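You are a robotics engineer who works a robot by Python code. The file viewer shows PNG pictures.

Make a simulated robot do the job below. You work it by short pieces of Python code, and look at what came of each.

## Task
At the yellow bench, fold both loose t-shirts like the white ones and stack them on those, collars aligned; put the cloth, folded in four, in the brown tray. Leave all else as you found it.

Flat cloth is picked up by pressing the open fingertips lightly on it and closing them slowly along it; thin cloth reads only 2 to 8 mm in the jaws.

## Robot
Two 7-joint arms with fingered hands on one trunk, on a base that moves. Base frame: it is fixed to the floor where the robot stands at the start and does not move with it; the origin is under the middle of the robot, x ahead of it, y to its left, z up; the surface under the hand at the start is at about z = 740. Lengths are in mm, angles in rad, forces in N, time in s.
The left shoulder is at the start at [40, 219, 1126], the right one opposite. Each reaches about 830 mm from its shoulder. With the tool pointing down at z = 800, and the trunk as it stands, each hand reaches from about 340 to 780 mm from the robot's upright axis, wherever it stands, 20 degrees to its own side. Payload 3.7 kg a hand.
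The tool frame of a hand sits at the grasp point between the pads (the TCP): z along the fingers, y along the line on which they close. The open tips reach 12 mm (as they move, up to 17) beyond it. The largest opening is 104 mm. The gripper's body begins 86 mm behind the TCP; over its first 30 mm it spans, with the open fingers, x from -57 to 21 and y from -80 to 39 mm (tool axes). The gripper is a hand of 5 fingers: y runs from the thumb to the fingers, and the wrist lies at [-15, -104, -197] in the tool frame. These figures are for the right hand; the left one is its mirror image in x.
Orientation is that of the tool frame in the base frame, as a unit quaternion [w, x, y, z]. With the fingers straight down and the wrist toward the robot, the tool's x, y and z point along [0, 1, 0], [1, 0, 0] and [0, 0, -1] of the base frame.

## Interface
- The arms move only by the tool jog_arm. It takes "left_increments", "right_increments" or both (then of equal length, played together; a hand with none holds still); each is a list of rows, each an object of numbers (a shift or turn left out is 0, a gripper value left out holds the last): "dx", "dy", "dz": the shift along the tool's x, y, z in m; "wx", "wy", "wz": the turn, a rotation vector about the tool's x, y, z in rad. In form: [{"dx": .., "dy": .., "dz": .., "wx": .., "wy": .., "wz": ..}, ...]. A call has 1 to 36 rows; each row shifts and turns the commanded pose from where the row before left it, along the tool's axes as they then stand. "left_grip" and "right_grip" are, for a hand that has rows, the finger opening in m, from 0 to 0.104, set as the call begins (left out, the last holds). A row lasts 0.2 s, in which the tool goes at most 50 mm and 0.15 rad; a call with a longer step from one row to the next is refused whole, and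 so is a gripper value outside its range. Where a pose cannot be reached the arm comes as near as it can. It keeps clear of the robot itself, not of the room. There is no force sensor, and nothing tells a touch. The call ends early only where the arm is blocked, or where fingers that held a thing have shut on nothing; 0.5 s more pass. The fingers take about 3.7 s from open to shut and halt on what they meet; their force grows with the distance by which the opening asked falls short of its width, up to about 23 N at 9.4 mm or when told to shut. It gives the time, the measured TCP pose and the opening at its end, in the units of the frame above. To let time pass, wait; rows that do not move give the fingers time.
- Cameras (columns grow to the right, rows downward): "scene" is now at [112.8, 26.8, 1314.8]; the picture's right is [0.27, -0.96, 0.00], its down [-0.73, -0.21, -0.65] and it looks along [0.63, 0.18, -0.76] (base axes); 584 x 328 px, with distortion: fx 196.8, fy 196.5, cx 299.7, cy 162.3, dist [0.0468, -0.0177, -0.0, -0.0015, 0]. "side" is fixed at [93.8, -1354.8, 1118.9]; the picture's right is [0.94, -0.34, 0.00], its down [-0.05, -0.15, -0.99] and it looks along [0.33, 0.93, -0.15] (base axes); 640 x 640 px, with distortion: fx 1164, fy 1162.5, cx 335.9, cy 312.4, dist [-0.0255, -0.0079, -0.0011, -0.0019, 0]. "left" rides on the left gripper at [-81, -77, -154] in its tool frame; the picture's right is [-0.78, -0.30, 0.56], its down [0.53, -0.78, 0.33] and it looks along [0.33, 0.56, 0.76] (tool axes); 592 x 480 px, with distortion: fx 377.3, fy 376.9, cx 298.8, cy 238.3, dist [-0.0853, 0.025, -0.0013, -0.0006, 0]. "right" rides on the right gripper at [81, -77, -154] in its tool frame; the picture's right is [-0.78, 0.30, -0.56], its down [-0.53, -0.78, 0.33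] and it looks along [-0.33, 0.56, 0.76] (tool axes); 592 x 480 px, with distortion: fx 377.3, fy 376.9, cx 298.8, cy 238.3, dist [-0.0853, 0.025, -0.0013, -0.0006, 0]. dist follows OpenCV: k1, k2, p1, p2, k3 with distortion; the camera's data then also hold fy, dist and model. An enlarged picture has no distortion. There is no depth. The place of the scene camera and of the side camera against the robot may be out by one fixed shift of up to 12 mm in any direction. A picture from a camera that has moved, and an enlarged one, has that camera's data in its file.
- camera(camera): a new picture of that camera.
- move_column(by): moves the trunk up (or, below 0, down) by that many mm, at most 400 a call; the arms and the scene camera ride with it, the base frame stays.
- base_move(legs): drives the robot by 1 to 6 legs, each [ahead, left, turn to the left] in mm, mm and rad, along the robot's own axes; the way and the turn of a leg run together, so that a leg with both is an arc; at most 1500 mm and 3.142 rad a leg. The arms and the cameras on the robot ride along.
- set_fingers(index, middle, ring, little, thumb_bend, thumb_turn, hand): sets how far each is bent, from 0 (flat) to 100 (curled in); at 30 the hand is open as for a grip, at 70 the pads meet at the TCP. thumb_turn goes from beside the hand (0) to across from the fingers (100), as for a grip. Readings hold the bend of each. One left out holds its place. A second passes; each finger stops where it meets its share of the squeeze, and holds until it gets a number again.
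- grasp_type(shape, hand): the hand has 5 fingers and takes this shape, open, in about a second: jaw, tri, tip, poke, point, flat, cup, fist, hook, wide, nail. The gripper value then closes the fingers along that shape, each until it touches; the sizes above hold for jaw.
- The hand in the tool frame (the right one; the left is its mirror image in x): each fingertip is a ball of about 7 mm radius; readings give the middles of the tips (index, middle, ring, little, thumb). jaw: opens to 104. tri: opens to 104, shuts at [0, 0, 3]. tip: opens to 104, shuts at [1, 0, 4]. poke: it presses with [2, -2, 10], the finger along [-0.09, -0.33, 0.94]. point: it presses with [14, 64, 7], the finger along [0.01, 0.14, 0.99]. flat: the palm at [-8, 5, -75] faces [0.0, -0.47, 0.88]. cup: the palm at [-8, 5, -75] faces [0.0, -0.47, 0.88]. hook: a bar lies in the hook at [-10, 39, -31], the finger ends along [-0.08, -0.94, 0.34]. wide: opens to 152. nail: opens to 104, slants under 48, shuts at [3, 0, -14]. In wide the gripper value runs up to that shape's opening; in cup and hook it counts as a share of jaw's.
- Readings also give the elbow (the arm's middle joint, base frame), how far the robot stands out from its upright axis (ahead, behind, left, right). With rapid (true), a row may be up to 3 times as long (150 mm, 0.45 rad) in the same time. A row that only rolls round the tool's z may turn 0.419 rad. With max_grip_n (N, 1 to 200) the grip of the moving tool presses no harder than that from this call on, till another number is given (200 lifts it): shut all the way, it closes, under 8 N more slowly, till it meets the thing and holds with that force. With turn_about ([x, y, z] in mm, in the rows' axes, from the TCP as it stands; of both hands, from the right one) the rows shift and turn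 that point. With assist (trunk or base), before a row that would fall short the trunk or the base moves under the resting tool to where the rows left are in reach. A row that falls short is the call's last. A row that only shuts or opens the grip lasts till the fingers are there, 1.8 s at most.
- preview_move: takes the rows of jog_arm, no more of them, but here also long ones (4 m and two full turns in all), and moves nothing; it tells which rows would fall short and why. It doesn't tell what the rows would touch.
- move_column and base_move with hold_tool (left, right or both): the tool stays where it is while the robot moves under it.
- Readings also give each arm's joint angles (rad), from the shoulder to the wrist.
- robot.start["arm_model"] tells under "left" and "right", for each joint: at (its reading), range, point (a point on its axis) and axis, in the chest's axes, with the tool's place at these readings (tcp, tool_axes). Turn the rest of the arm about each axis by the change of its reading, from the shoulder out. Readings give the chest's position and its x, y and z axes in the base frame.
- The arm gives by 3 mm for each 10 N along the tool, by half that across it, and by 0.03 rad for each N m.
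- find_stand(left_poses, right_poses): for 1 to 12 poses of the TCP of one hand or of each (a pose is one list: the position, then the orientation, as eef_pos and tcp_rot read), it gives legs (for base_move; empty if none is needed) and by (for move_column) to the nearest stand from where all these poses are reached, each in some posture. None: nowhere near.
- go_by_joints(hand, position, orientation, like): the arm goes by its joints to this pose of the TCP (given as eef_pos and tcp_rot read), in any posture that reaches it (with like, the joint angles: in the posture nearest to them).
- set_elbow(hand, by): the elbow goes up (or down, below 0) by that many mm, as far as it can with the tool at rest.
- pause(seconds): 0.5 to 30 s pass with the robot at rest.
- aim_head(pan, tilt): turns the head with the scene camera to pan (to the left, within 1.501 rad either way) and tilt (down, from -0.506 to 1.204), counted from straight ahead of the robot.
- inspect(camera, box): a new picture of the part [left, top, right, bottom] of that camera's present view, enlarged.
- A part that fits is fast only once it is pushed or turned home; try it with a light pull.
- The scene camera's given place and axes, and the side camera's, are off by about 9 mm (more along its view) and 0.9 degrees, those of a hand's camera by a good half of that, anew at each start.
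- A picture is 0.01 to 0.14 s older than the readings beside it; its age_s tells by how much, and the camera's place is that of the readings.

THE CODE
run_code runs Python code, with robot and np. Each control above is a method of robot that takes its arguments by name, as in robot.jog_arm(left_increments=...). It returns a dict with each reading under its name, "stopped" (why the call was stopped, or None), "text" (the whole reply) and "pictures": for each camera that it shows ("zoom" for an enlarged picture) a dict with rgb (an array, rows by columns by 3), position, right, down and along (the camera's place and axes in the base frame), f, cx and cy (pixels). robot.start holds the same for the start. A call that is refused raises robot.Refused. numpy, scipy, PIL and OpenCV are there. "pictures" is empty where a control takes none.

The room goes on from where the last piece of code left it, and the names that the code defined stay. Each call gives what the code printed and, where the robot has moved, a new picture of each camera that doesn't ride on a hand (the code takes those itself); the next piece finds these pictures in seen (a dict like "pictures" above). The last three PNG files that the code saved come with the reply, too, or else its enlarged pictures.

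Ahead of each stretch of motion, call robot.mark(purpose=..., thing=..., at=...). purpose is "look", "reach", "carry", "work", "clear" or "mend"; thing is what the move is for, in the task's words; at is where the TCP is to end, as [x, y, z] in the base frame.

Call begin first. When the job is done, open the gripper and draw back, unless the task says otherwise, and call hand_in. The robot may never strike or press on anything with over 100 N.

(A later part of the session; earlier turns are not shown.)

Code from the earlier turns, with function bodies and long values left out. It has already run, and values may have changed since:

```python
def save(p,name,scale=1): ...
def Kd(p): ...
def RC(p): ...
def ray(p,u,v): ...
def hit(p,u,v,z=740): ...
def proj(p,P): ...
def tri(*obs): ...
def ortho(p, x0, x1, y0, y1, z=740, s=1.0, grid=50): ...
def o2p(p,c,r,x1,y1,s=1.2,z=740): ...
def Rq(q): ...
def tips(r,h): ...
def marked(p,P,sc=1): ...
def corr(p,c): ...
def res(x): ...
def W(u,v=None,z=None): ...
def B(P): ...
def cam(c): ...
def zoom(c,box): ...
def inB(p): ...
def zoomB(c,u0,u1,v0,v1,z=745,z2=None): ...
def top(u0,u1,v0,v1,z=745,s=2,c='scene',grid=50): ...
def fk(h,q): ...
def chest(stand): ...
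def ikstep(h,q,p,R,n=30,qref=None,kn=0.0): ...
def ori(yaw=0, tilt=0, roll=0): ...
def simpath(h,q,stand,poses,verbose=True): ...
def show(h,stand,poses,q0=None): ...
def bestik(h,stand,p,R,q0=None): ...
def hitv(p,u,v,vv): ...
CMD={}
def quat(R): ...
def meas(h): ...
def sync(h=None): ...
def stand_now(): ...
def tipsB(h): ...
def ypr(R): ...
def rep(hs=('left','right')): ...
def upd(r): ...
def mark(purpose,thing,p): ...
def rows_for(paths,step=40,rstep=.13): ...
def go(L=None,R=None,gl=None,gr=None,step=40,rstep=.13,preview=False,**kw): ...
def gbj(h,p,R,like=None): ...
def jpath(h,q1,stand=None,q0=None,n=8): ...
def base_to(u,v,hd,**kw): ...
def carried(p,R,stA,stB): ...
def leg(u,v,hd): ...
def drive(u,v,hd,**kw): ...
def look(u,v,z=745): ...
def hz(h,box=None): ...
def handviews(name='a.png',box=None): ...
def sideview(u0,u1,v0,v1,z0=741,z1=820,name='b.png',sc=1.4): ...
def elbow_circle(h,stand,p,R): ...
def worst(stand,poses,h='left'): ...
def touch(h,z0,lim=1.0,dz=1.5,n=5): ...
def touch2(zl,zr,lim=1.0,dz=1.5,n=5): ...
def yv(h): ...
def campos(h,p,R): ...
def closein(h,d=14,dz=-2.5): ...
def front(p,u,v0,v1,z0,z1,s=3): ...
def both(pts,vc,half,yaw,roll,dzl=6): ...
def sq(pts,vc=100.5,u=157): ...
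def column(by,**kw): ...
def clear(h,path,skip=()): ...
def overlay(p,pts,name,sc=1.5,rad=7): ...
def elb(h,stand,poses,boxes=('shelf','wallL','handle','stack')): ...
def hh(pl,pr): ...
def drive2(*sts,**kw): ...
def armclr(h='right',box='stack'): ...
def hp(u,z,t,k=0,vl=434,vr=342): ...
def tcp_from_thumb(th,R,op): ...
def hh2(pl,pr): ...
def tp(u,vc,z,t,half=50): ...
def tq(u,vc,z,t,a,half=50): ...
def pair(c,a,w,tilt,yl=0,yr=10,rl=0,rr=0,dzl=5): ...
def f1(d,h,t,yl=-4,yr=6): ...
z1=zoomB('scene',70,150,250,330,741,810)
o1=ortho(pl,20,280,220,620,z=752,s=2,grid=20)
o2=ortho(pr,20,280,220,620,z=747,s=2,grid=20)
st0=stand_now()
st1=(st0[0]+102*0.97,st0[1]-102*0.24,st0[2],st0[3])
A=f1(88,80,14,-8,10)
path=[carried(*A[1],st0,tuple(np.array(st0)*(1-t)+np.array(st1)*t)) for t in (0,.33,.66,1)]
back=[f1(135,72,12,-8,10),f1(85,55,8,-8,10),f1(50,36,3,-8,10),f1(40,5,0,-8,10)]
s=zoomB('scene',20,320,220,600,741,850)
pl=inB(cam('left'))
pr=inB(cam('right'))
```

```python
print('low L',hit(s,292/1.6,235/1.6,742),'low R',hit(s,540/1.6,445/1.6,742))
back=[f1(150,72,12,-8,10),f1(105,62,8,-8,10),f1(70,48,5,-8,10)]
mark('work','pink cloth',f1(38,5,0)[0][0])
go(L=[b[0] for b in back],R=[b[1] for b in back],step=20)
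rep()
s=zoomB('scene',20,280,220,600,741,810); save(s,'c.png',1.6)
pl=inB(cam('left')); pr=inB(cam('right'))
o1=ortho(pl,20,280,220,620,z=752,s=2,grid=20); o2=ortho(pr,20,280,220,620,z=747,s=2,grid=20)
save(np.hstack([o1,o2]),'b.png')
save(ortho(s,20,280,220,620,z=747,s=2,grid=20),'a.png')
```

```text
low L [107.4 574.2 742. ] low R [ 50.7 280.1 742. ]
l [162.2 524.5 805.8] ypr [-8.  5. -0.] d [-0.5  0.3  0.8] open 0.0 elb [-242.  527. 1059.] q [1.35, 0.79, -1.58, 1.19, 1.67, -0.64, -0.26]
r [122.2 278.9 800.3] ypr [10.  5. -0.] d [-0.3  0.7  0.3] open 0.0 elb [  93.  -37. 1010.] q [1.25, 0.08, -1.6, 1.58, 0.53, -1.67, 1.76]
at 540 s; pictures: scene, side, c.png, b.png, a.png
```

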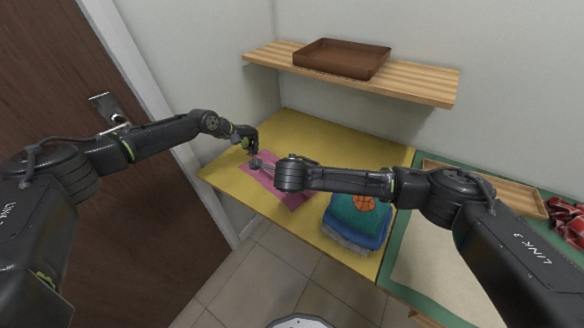

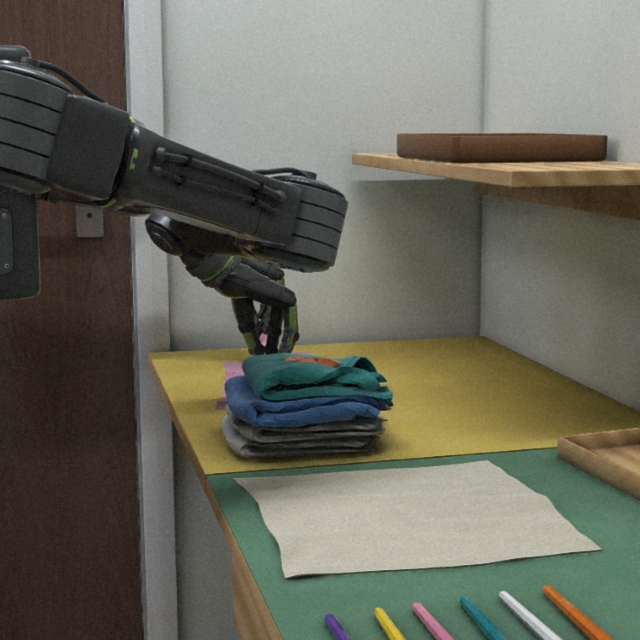

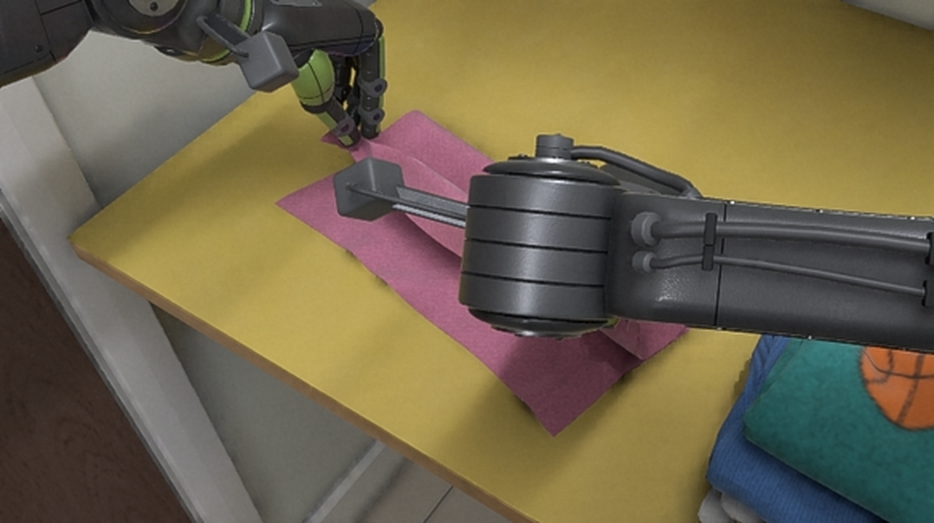

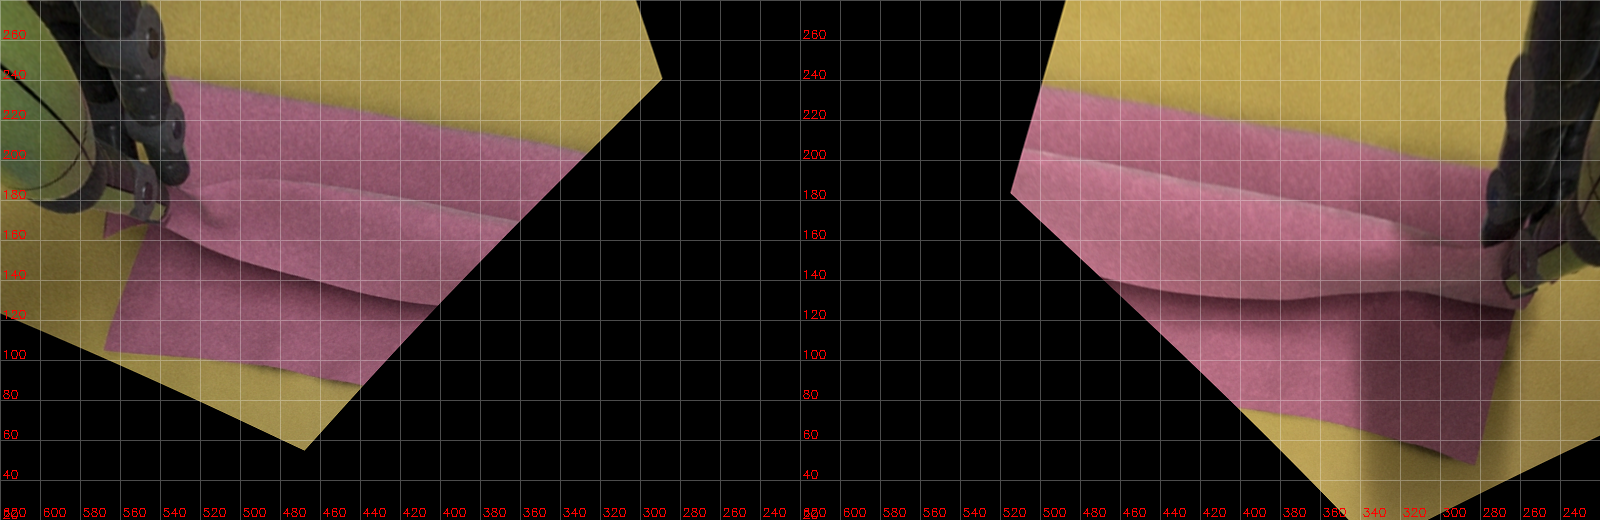

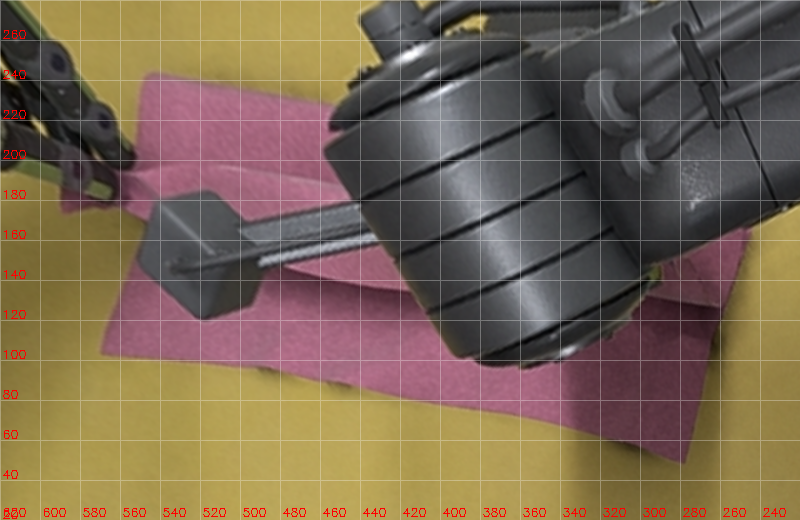

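```python
L0=np.array([106-5.2,572-31,0.]); R0=np.array([51+2.6,280+15,0.])
back=[f1(46,32,-3,-8,10),f1(39,19,-8,-8,10)]
go(L=[b[0] for b in back],R=[b[1] for b in back],step=9,preview=True)
assert clear('right',[b[1] for b in back])>15
go(L=[b[0] for b in back],R=[b[1] for b in back],step=9)
rep()
s=zoomB('scene',20,280,220,600,741,810); save(s,'c.png',1.6)
pl=inB(cam('left')); pr=inB(cam('right'))
o1=ortho(pl,20,280,220,620,z=752,s=2,grid=20); o2=ortho(pr,20,280,220,620,z=747,s=2,grid=20)
save(np.hstack([o1,o2]),'b.png')
save(np.hstack([pl['rgb'],pr['rgb']]),'a.png',1.3)
```

```text
6 rows: every row is in reach
right clearance (40, 'bench', 1)
l [137.7 532.1 776.5] ypr [-8. -8.  0.] d [-0.9  0.5  0.5] open 0.0 elb [-219.  516. 1059.] q [1.37, 0.71, -1.63, 1.07, 1.66, -0.83, -0.26]
r [ 90.5 286.6 771.1] ypr [10. -8. -0.] d [-0.9  0.9  0.1] open 0.0 elb [ 82. -29. 992.] q [1.19, 0.04, -1.52, 1.48, 0.68, -1.62, 1.68]
at 542 s; pictures: scene, side, c.png, b.png, a.png
```

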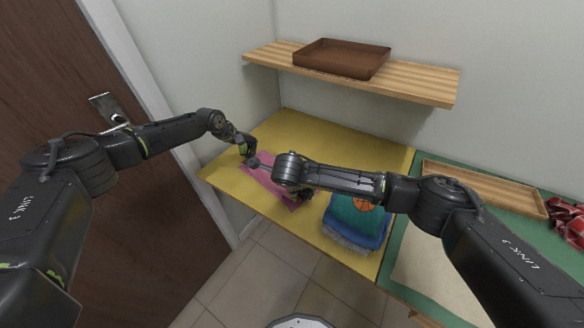

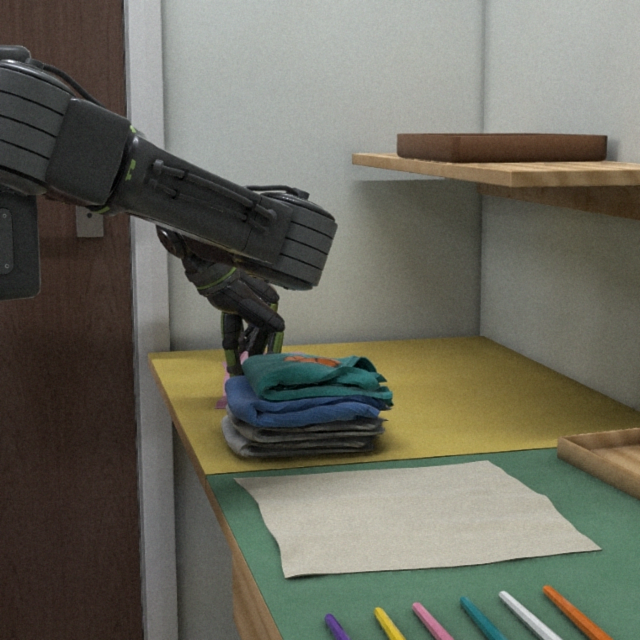

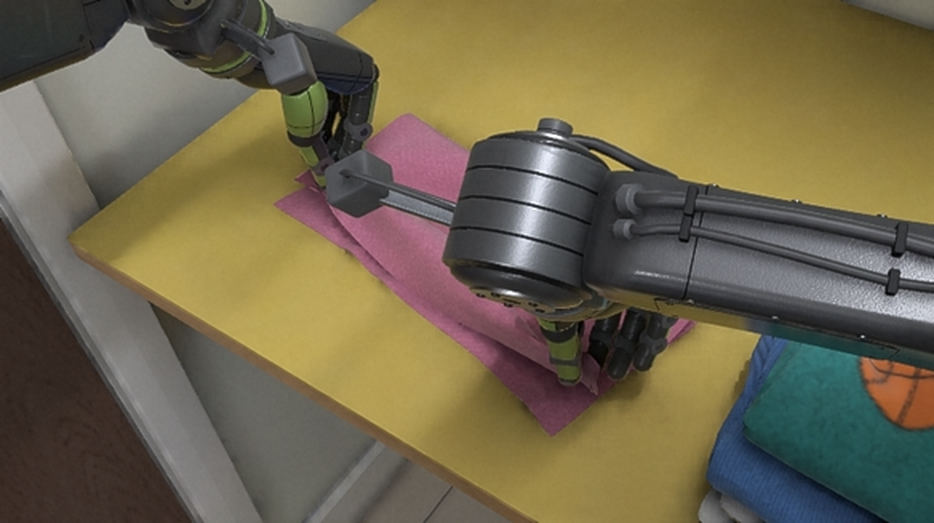

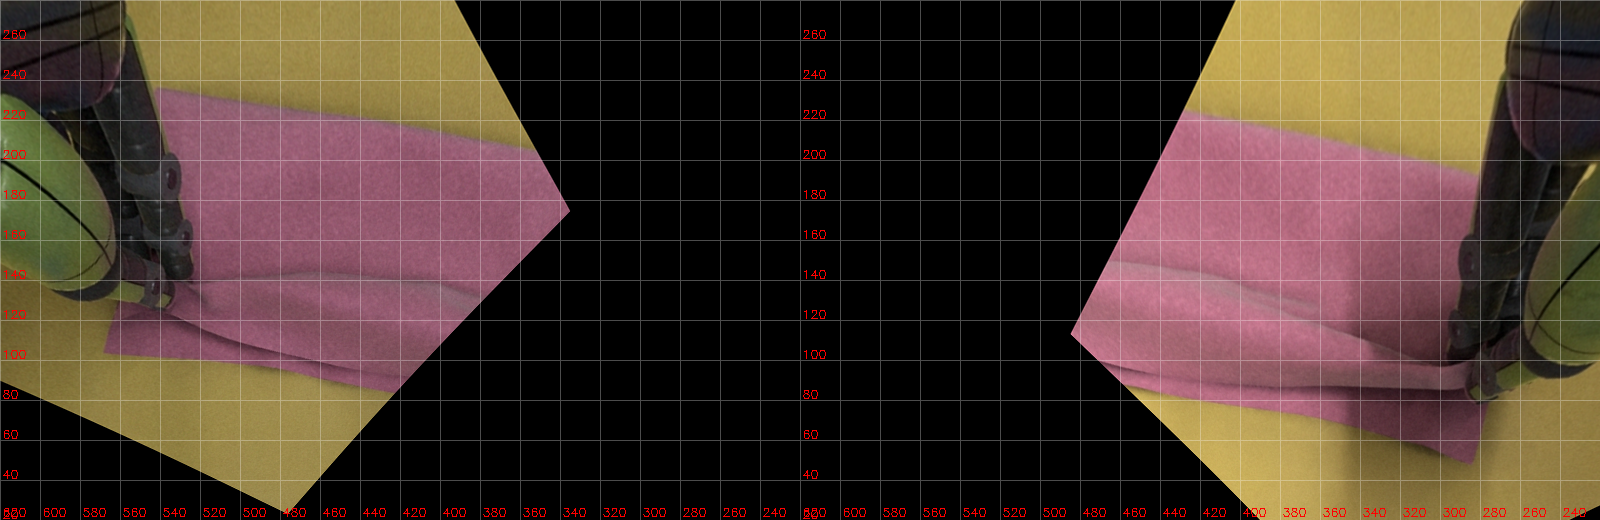

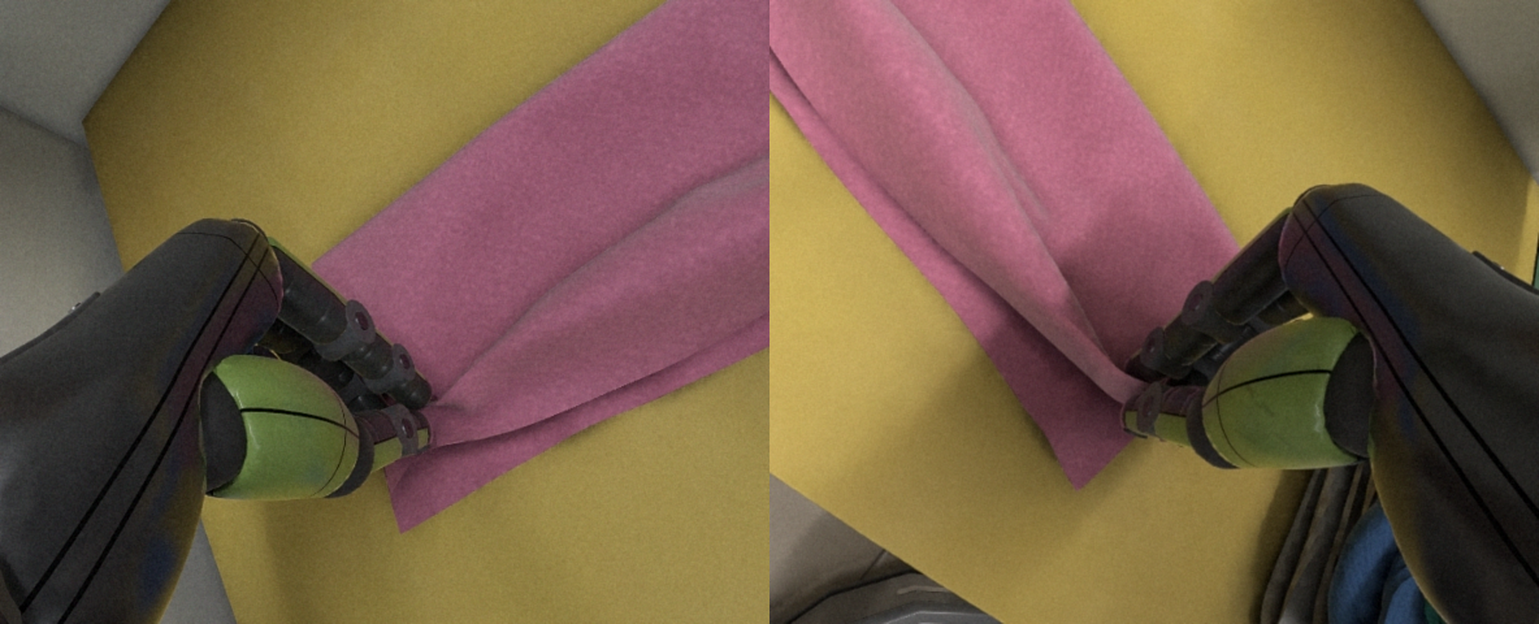

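```python
A=(f1(39,4,-6,-8,10)[0],f1(36,4,-6,-8,10)[1])
A=((A[0][0]+[0,0.5,0],A[0][1]),(A[1][0]+[0,2.5,0],A[1][1]))
go(L=[A[0]],R=[A[1]],step=6)
def openshift(P,d,dz=0): return (P[0]-P[1][:,1]*d+[0,0,dz],P[1])
Bq=(openshift(A[0],18,0.5),openshift(A[1],18,0.5))
print(Bq[0][0],Bq[1][0])
mark('clear','pink cloth',Bq[0][0]+[0,0,40])
try:
    go(L=[Bq[0]],R=[Bq[1]],gl=34,gr=34,step=3)
except Exception as e: print('ERR',e)
rep()
s=zoomB('scene',20,280,220,600,741,810); save(s,'c.png',1.6)
handviews('a.png')
```

```text
[120.9 534.6 763.4] [ 70.9 285.8 758.4]
l [120.5 534.9 763.7] ypr [-8. -6.  0.] d [-0.4  0.3  0.3] open 32.7 elb [-242.  526. 1053.] q [1.33, 0.78, -1.62, 1.16, 1.63, -0.77, -0.25]
r [ 70.6 286.5 758.4] ypr [10. -6. -0.] d [-0.3  0.7  0. ] open 34.3 elb [ 76. -25. 984.] q [1.16, 0.02, -1.57, 1.51, 0.63, -1.64, 1.75]
at 545 s; pictures: scene, side, c.png, a.png
```

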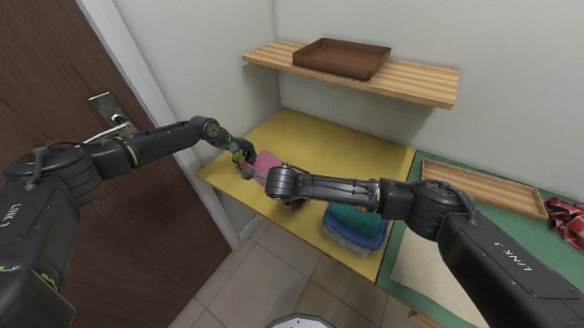

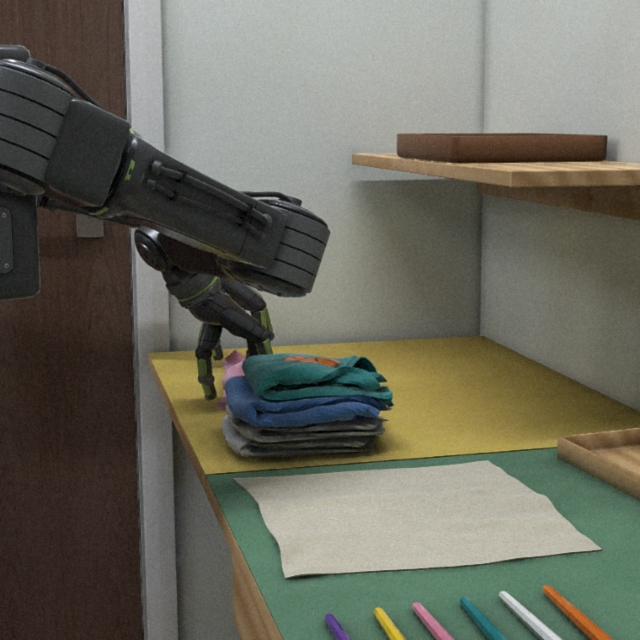

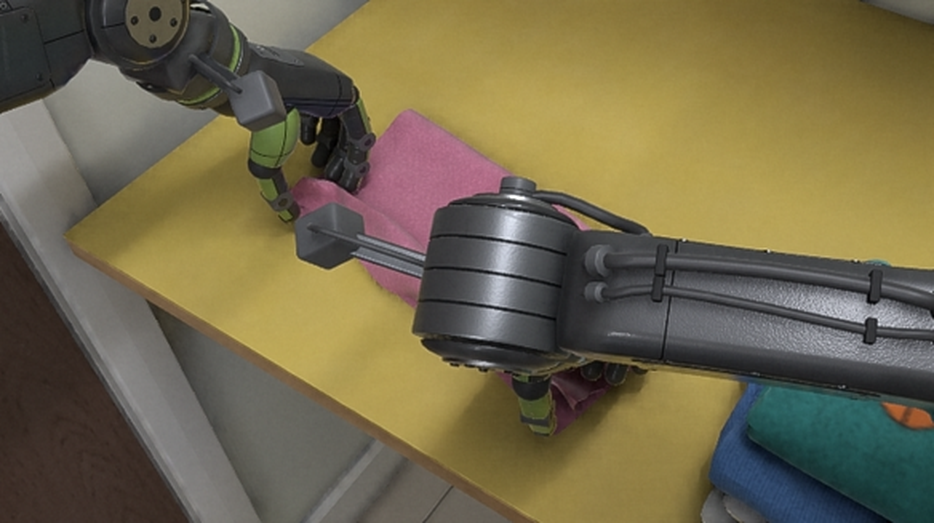

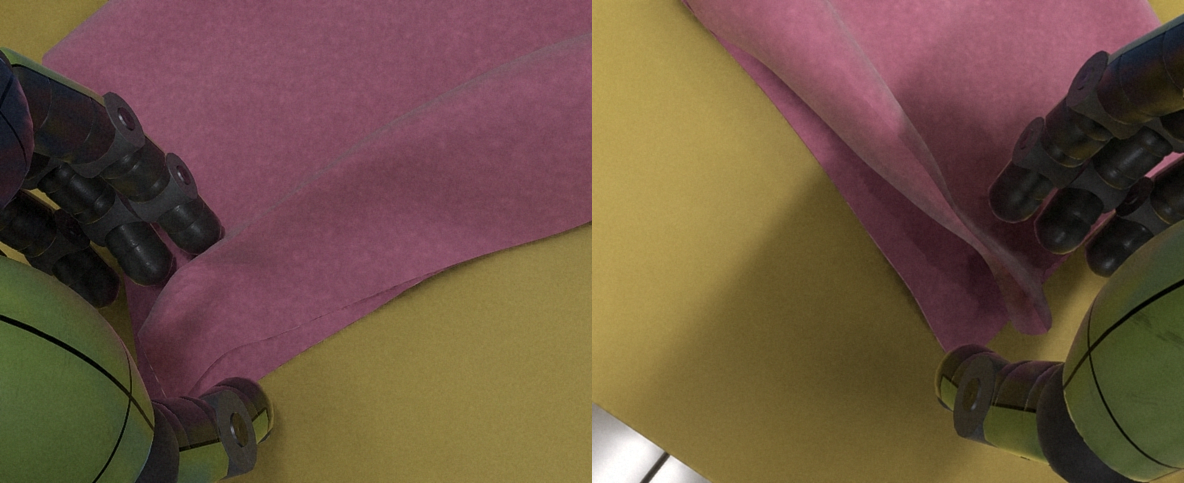

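```python
a=zoomB('left',90,160,510,590,745,785); save(a,'a.png',1.4)
b=zoomB('right',40,110,255,340,741,785); save(b,'b.png',1.4)
c=zoomB('scene',40,110,255,320,741,785); c2=zoomB('scene',90,160,510,590,741,785)
sv=sideview(40,150,270,560,741,790,name='d.png')
from PIL import Image
ims=[Image.fromarray(x['rgb']).resize((int(x['rgb'].shape[1]*520/x['rgb'].shape[0]),520)) for x in (c2,c,sv)]
save(np.hstack([np.array(i) for i in ims]),'c.png',0.8)
```

```text
at 545 s; pictures: b.png, d.png, c.png
```

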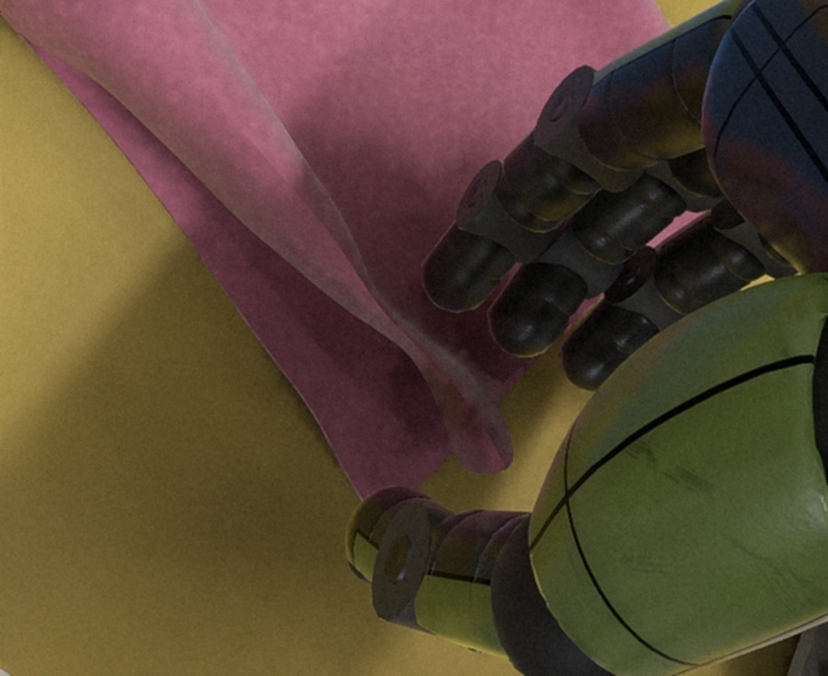

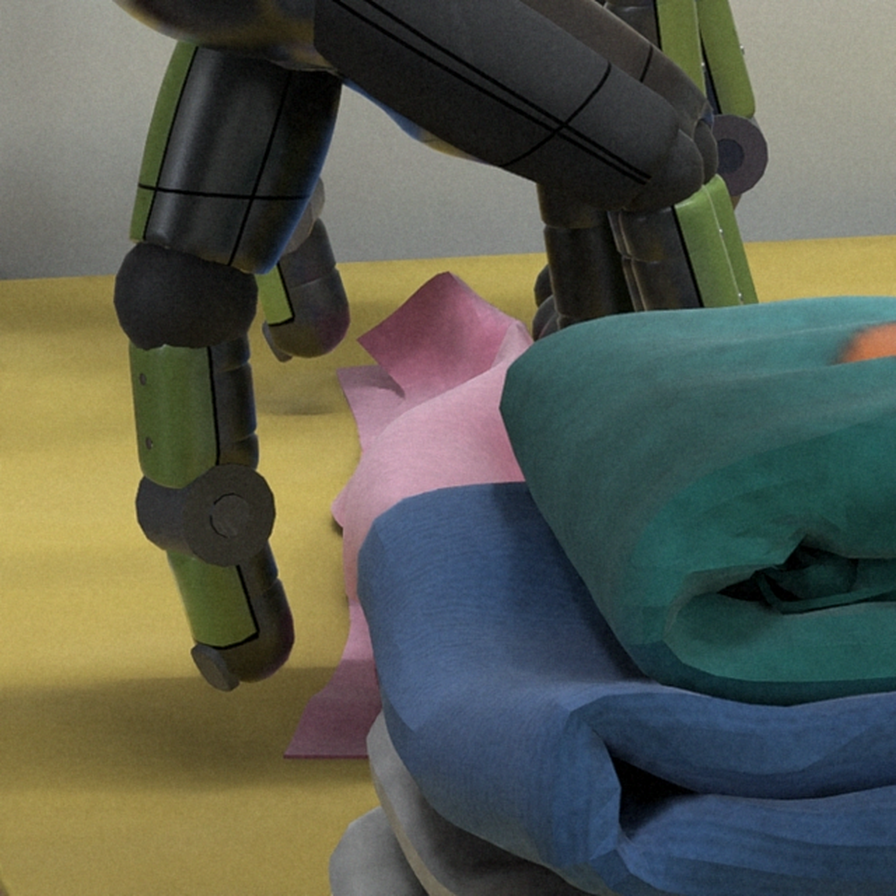

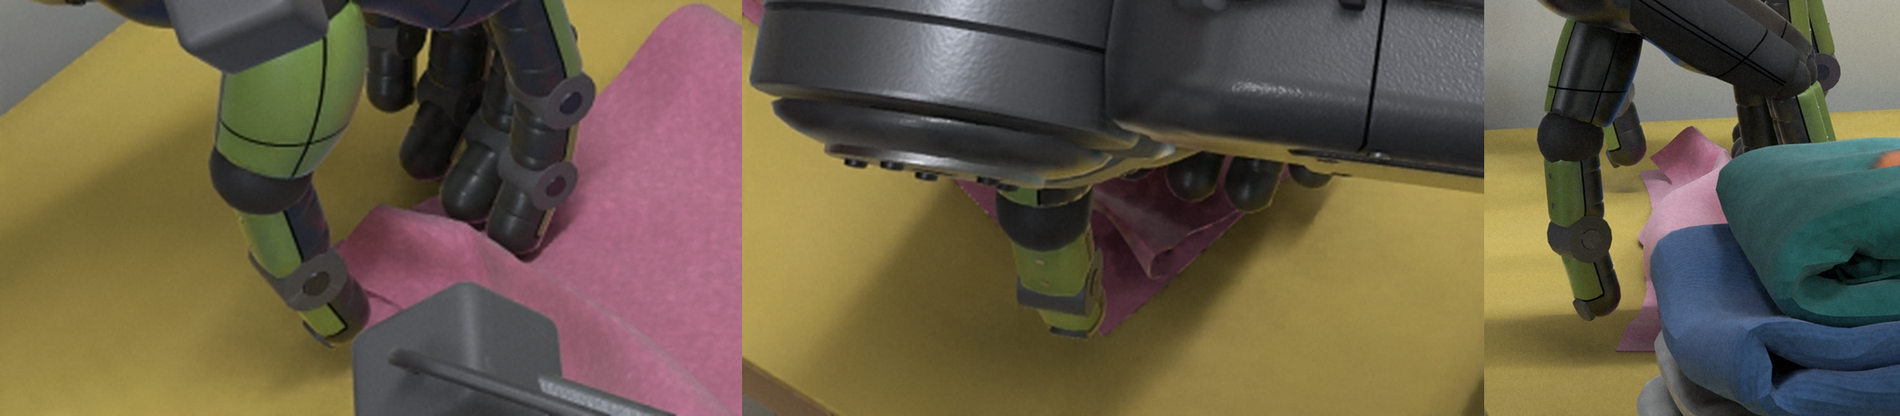

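```python
st0=stand_now()
PL=np.array([113,548,757.]); PR=np.array([218,522,752.])
for yl,rl,yr,rr in [(60,0,100,0),(55,0,105,0),(60,0,100,20),(60,0,95,25),(60,-20,100,0),(60,-25,95,0),(65,-28,90,0),(62,-10,98,12),(65,0,90,28)]:
    print(yl,rl,yr,rr,hh((PL,ori(yl,0,rl)),(PR,ori(yr,0,rr))), clear('right',[(PR,ori(yr,0,rr))]))
for st in [(-270,110,50,1110),(-260,120,50,1110),(-250,110,46,1110),(-280,130,55,1110)]:
    l=[(PL,ori(60,0,0)),(PL,ori(60,0,-22)),(np.array([115,540,810.]),ori(25,0,0))]; r=[(PR,ori(100,0,0)),(PR,ori(98,0,22)),(np.array([200,380,830.]),ori(60,5,0))]
    print(st,worst(st,l),worst(st,r,h='right'),elb('left',st,l),elb('right',st,r))
```

```text
right clearance (26, 'bench', 0)
60 0 100 0 -52 26
right clearance (26, 'bench', 0)
55 0 105 0 -36 26
right clearance (18, 'bench', 0)
60 0 100 20 1 18
right clearance (16, 'bench', 0)
60 0 95 25 9 16
right clearance (26, 'bench', 0)
60 -20 100 0 8 26
right clearance (26, 'bench', 0)
60 -25 95 0 14 26
right clearance (26, 'bench', 0)
65 -28 90 0 7 26
right clearance (22, 'bench', 0)
62 -10 98 12 -3 22
right clearance (14, 'bench', 0)
65 0 90 28 3 14
(-270, 110, 50, 1110) [(527, 521), (561, 489), (559, 496)] [(300, 560), (223, 615), (312, 367)] [('handle', 122, 521), ('handle', 104, 489), ('handle', 104, 496)] [('stack', 63, 560), ('stack', 173, 615), ('stack', 0, 367)]
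(-260, 120, 50, 1110) [(541, 509), (574, 476), (573, 483)] [(314, 547), (267, 601), (321, 353)] [('handle', 107, 509), ('handle', 92, 476), ('handle', 91, 483)] [('stack', 49, 547), ('stack', 120, 601), ('stack', 0, 353)]
(-250, 110, 46, 1110) [(553, 489), (582, 458), (582, 464)] [(288, 564), (217, 617), (297, 369)] [('handle', 96, 489), ('handle', 84, 458), ('handle', 83, 464)] [('stack', 67, 564), ('stack', 172, 617), ('stack', 0, 369)]
(-280, 130, 55, 1110) [(515, 540), (555, 506), (553, 514)] [(341, 533), (301, 590), (351, 341)] [('handle', 133, 540), ('handle', 109, 506), ('handle', 110, 514)] [('stack', 38, 533), ('stack', 97, 590), ('stack', 0, 341)]
at 545 s; pictures: none, as the robot has not moved
```

```python
Lw=[(CMD['left'][0]+[0,0,24],ori(-5,-4,0)),(np.array([116,545,806.]),ori(28,0,0))]
Rw=[(CMD['right'][0]+[0,0,26],ori(14,-3,0)),(np.array([215,390,835.]),ori(65,10,0))]
print(hh(Lw[-1],Rw[-1]))
assert clear('left',Lw)>25 and clear('right',Rw)>20
go(L=Lw,R=Rw,step=[14,35],preview=True)
mark('reach','pink cloth, left end',[113,548,760])
go(L=Lw,R=Rw,step=[14,35])
rep(); print(armclr())
s=zoomB('scene',20,280,220,600,741,790); save(s,'c.png',1.6)
pl=inB(cam('left')); pr=inB(cam('right'))
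save(np.hstack([pl['rgb'],pr['rgb']]),'a.png',1.3)
save(ortho(s,20,280,220,620,z=745,s=2.2,grid=20),'b.png')
```

```text
44
left clearance (39, 'bench', 0)
right clearance (34, 'bench', 0)
10 rows: every row is in reach
l [115.6 545.1 806.7] ypr [28. -0.  0.] d [-0.4  0.1  0.7] open 32.7 elb [-268.  540. 1079.] q [1.44, 0.88, -1.71, 1.49, 0.99, -0.86, 0.92]
r [214.7 390.  833.9] ypr [65. 10. -0.] d [-0.3 -0.  -1.1] open 34.3 elb [  98.  -27. 1042.] q [1.35, 0.05, -1.52, 1.01, 1.07, -0.7, 0.41]
170
at 548 s; pictures: scene, side, c.png, a.png, b.png
```

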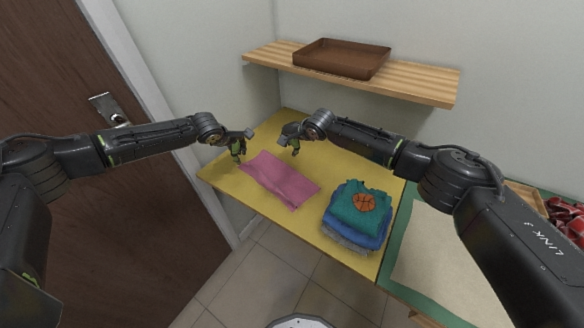

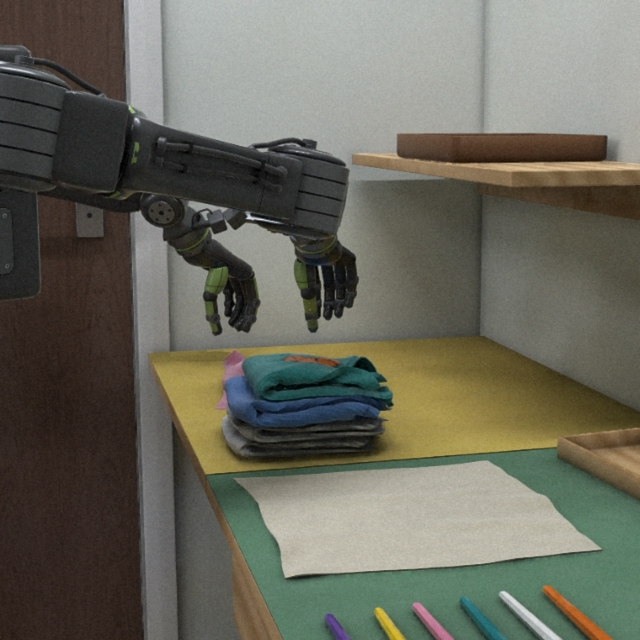

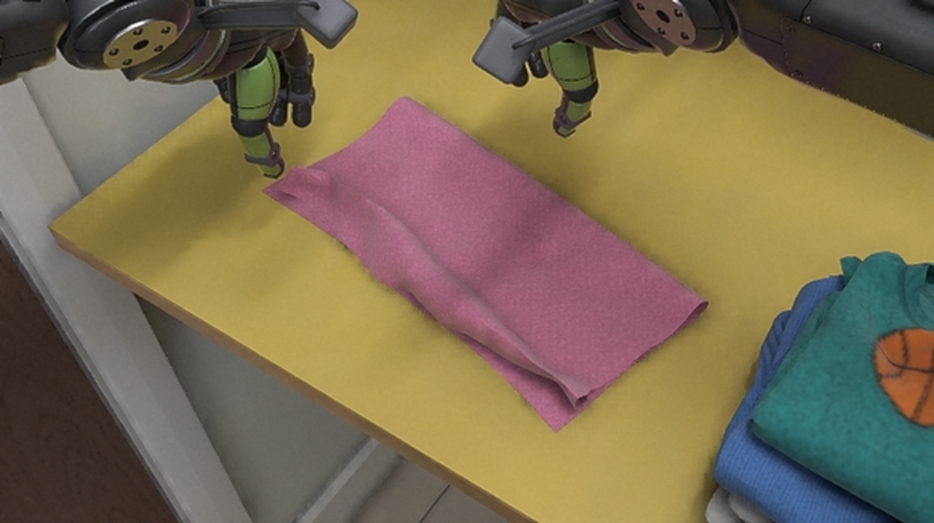

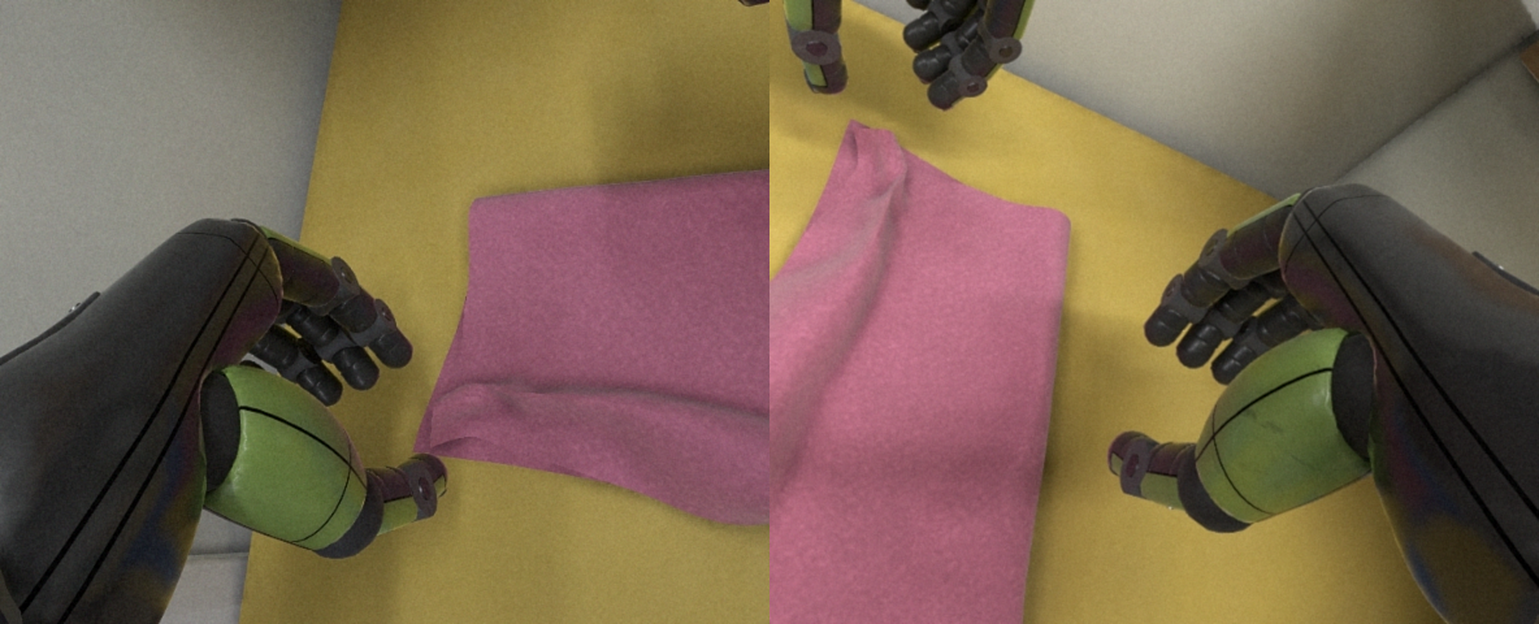

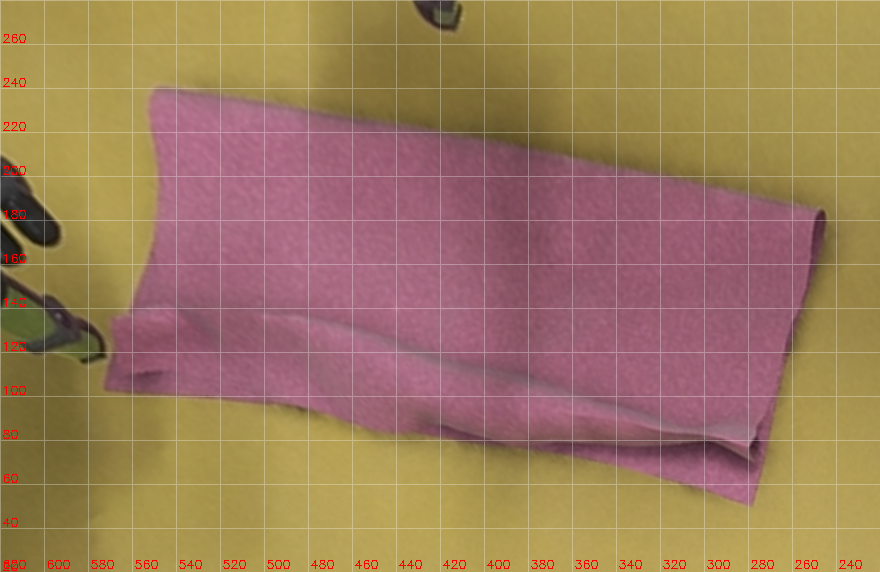

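```python
mark('reach','pink cloth, left end',[113,548,760])
try:
    drive(-270,110,50,hold_tool='both')
except Exception as e: print('ERR',e)
sync(); rep(); print(armclr(), stand_now())
a=zoomB('left',90,250,480,590,742,770); save(a,'a.png',1.3)
b=zoomB('right',90,250,480,590,742,770); save(b,'b.png',1.3)
o1=ortho(a,80,260,470,610,z=749,s=4,grid=10); o2=ortho(b,80,260,470,610,z=744,s=4,grid=10)
save(np.hstack([o1,o2]),'c.png')
```

```text
stand [-270.9  114.3   50.4 1108.7] None [640.0, 380.0, 350.0, 550.0]
l [112.8 546.1 807.1] ypr [28.  0.  0.] d [0. 0. 0.] open 32.7 elb [-270.  562. 1067.] q [1.44, 0.26, -1.72, 1.39, 0.94, -0.94, 0.98]
r [212.4 391.4 834.6] ypr [65. 10.  0.] d [0. 0. 0.] open 34.3 elb [ 233.  -24. 1052.] q [1.25, 1.01, -1.5, 1.99, 0.66, -0.89, 1.0]
173 (np.float64(-270.9141151079487), np.float64(114.26886706247906), np.float64(50.43033784874366), np.float64(1108.7))
at 552 s; pictures: scene, side, a.png, b.png, c.png
```

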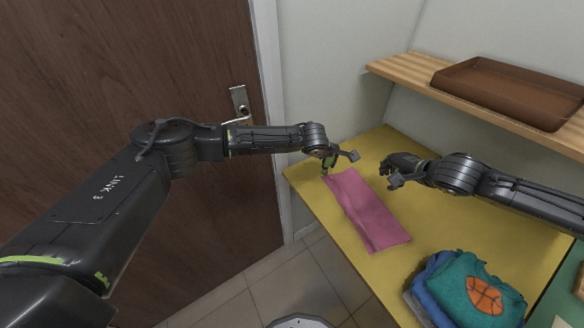

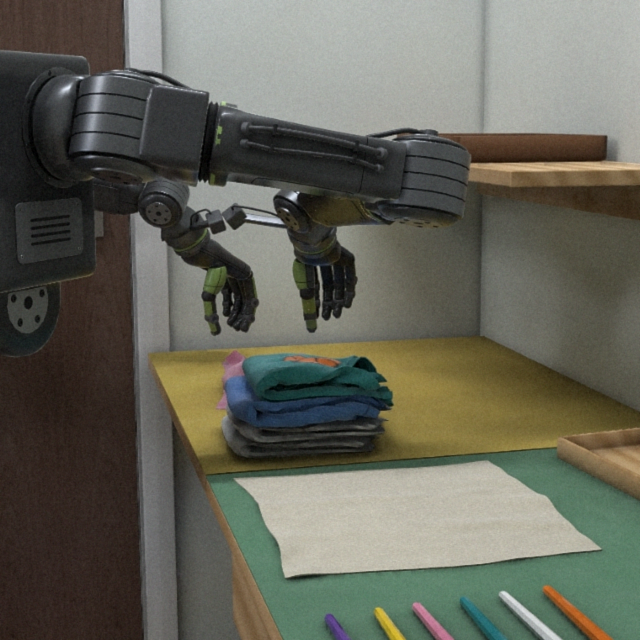

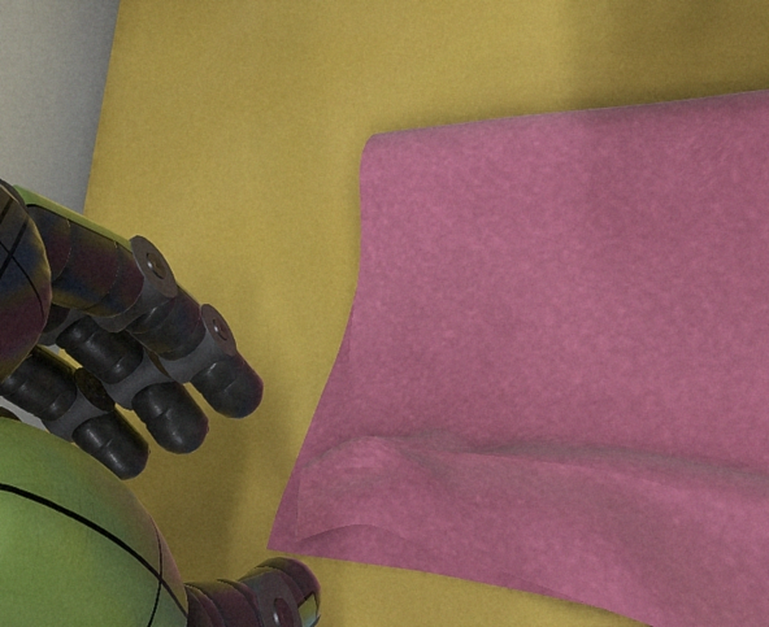

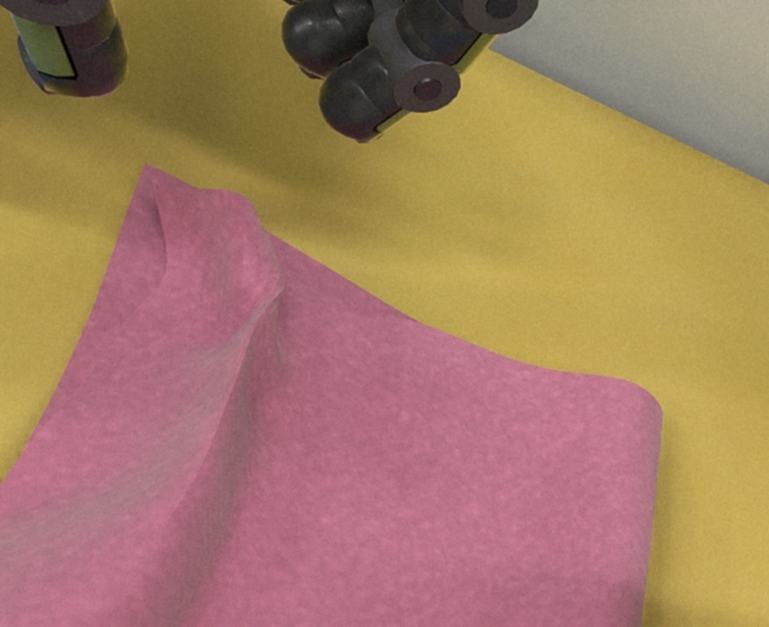

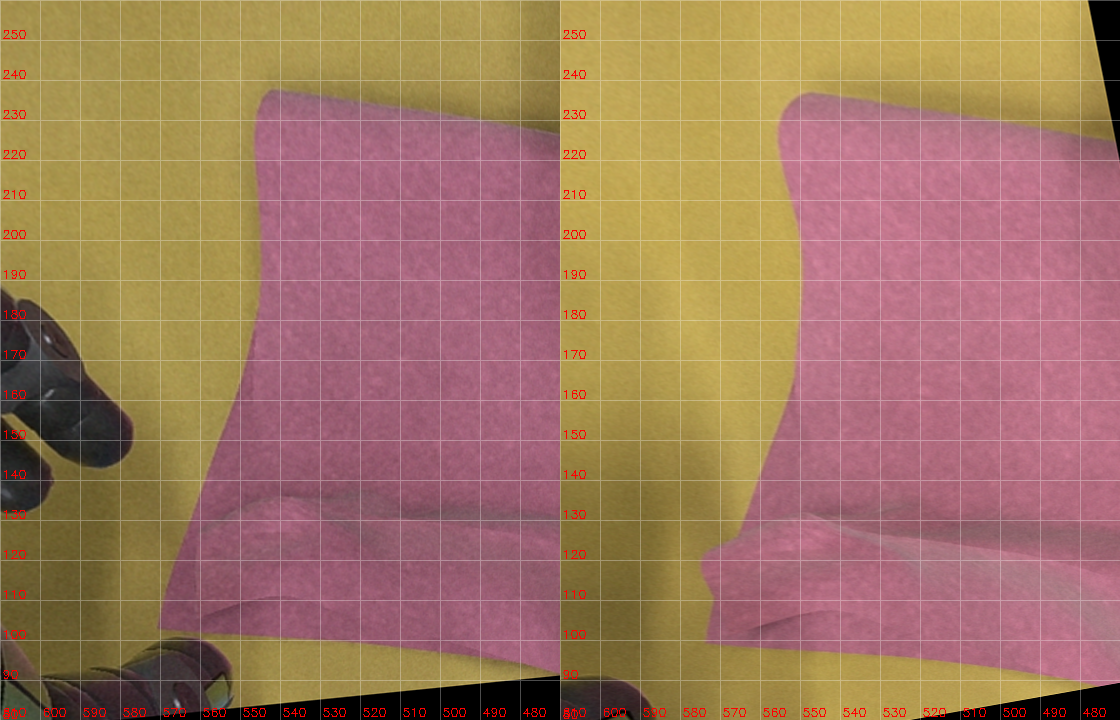

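```python
RL=ori(75,0,0); RR=ori(86,0,0)
PL=tcp_from_thumb(np.array([113,514,753.]),RL,41); PR=tcp_from_thumb(np.array([213,495,748.]),RR,39)
PL[2]=757; PR[2]=752
PLc=PL-RL[:,1]*20; PRc=PR-RR[:,1]*19
print(PL,PLc,PR,PRc)
for yl,rl in [(75,-25),(70,-28),(68,-32),(65,-35)]:
    for dz in (14,):
        print(yl,rl,hh((PLc+[0,0,dz],ori(yl,0,rl)),(PR,RR)),hh((PLc+[0,0,dz],ori(yl,0,rl)),(PR+[0,0,25],RR)),hh((PLc+[0,0,dz],ori(yl,0,rl)),(PRc,RR)))
W_=(np.array([262,470,800.]),ori(82,5,0))
print(hh((PL,RL),CMD['right'][:2]),hh((PLc,RL),CMD['right'][:2]),hh((PLc,RL),W_),hh((PL+[0,0,30],RL),W_)); clear('right',[W_])
go(L=[(PL+[0,0,28],RL),(PL,RL),(PLc+[0,0,14],ori(68,0,-32))],step=20,preview=True)
print(worst(stand_now(),[(PL,RL),(PLc+[0,0,14],ori(68,0,-32))]))
```

```text
[120.1 540.6 757. ] [114.9 521.2 757. ] [214.8 521.4 752. ] [213.5 502.5 752. ]
75 -25 -17 -34 -16
70 -28 -8 -21 -6
68 -32 3 -8 6
65 -35 13 4 17
0 -7 -15 -10
right clearance (40, 'shelf', 0)
14 rows: every row is in reach
[(502, 542), (565, 461)]
at 552 s; pictures: scene, side
```

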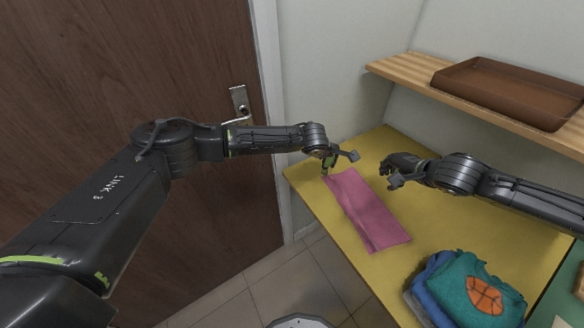

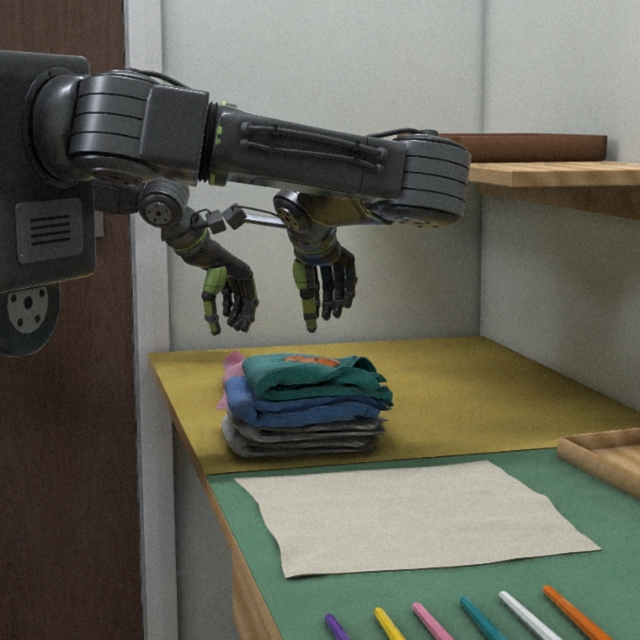

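```python
for W_ in [(np.array([250,450,800.]),ori(86,5,12)),(np.array([255,470,790.]),ori(88,5,14)),(np.array([250,480,790.]),ori(92,5,16)),(np.array([245,440,800.]),ori(86,8,14))]:
    print(np.round(W_[0]),hh((PL,RL),W_),hh((PLc,RL),W_),hh((PL+[0,0,28],RL),W_),hh((PLc+[0,0,14],RL),W_),worst(stand_now(),[W_],h='right')); clear('right',[CMD['right'][:2],W_])
```

```text
[250. 450. 800.] 33 19 22 11 [(305, 509)]
right clearance (19, 'shelf', 1)
[255. 470. 790.] 18 6 8 -1 [(296, 537)]
right clearance (22, 'shelf', 1)
[250. 480. 790.] 16 7 5 -1 [(290, 554)]
right clearance (20, 'shelf', 1)
[245. 440. 800.] 34 31 38 25 [(304, 498)]
right clearance (27, 'shelf', 1)
at 552 s; pictures: none, as the robot has not moved
```

```python
W_=(np.array([238,438,802.]),ori(86,9,13))
Lw=[(PL+[0,0,24],RL),(PL+[0,0,6],RL),(PL+[0,0,-2.5],RL)]
print(hh(Lw[0],W_),hh((PLc+[0,0,14],RL),W_)); assert clear('right',[CMD['right'][:2],W_])>25
mark('reach','pink cloth, left end',PL)
go(L=Lw[:1],R=[W_],gl=41,gr=39,step=20)
go(L=Lw[1:],step=[10,4])
rep(); print(tipsB('left'))
a=zoomB('left',95,170,490,590,742,770); save(a,'a.png',1.3)
b=zoomB('right',95,170,490,590,742,770); save(b,'b.png',1.3)
```

```text
33 27
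right clearance (32, 'shelf', 1)
l [119.2 541.9 757.3] ypr [75.  0. -0.] d [-0.9  1.3  2.8] open 39.8 elb [-204.  504. 1027.] q [1.32, -0.01, -1.71, 1.11, 0.74, -1.39, 1.73]
r [236.9 439.4 802.2] ypr [86.  9. 13.] d [-1.1  1.4  0.2] open 38.4 elb [ 232.   20. 1047.] q [1.28, 0.87, -1.56, 1.45, 1.74, -0.54, -0.14]
[[132.1 566.1 753.6]
 [115.7 571.1 752.8]
 [100.3 575.7 757.2]
 [ 86.4 581.3 769.5]
 [111.4 513.8 753.3]]
at 556 s; pictures: scene, side, a.png, b.png
```

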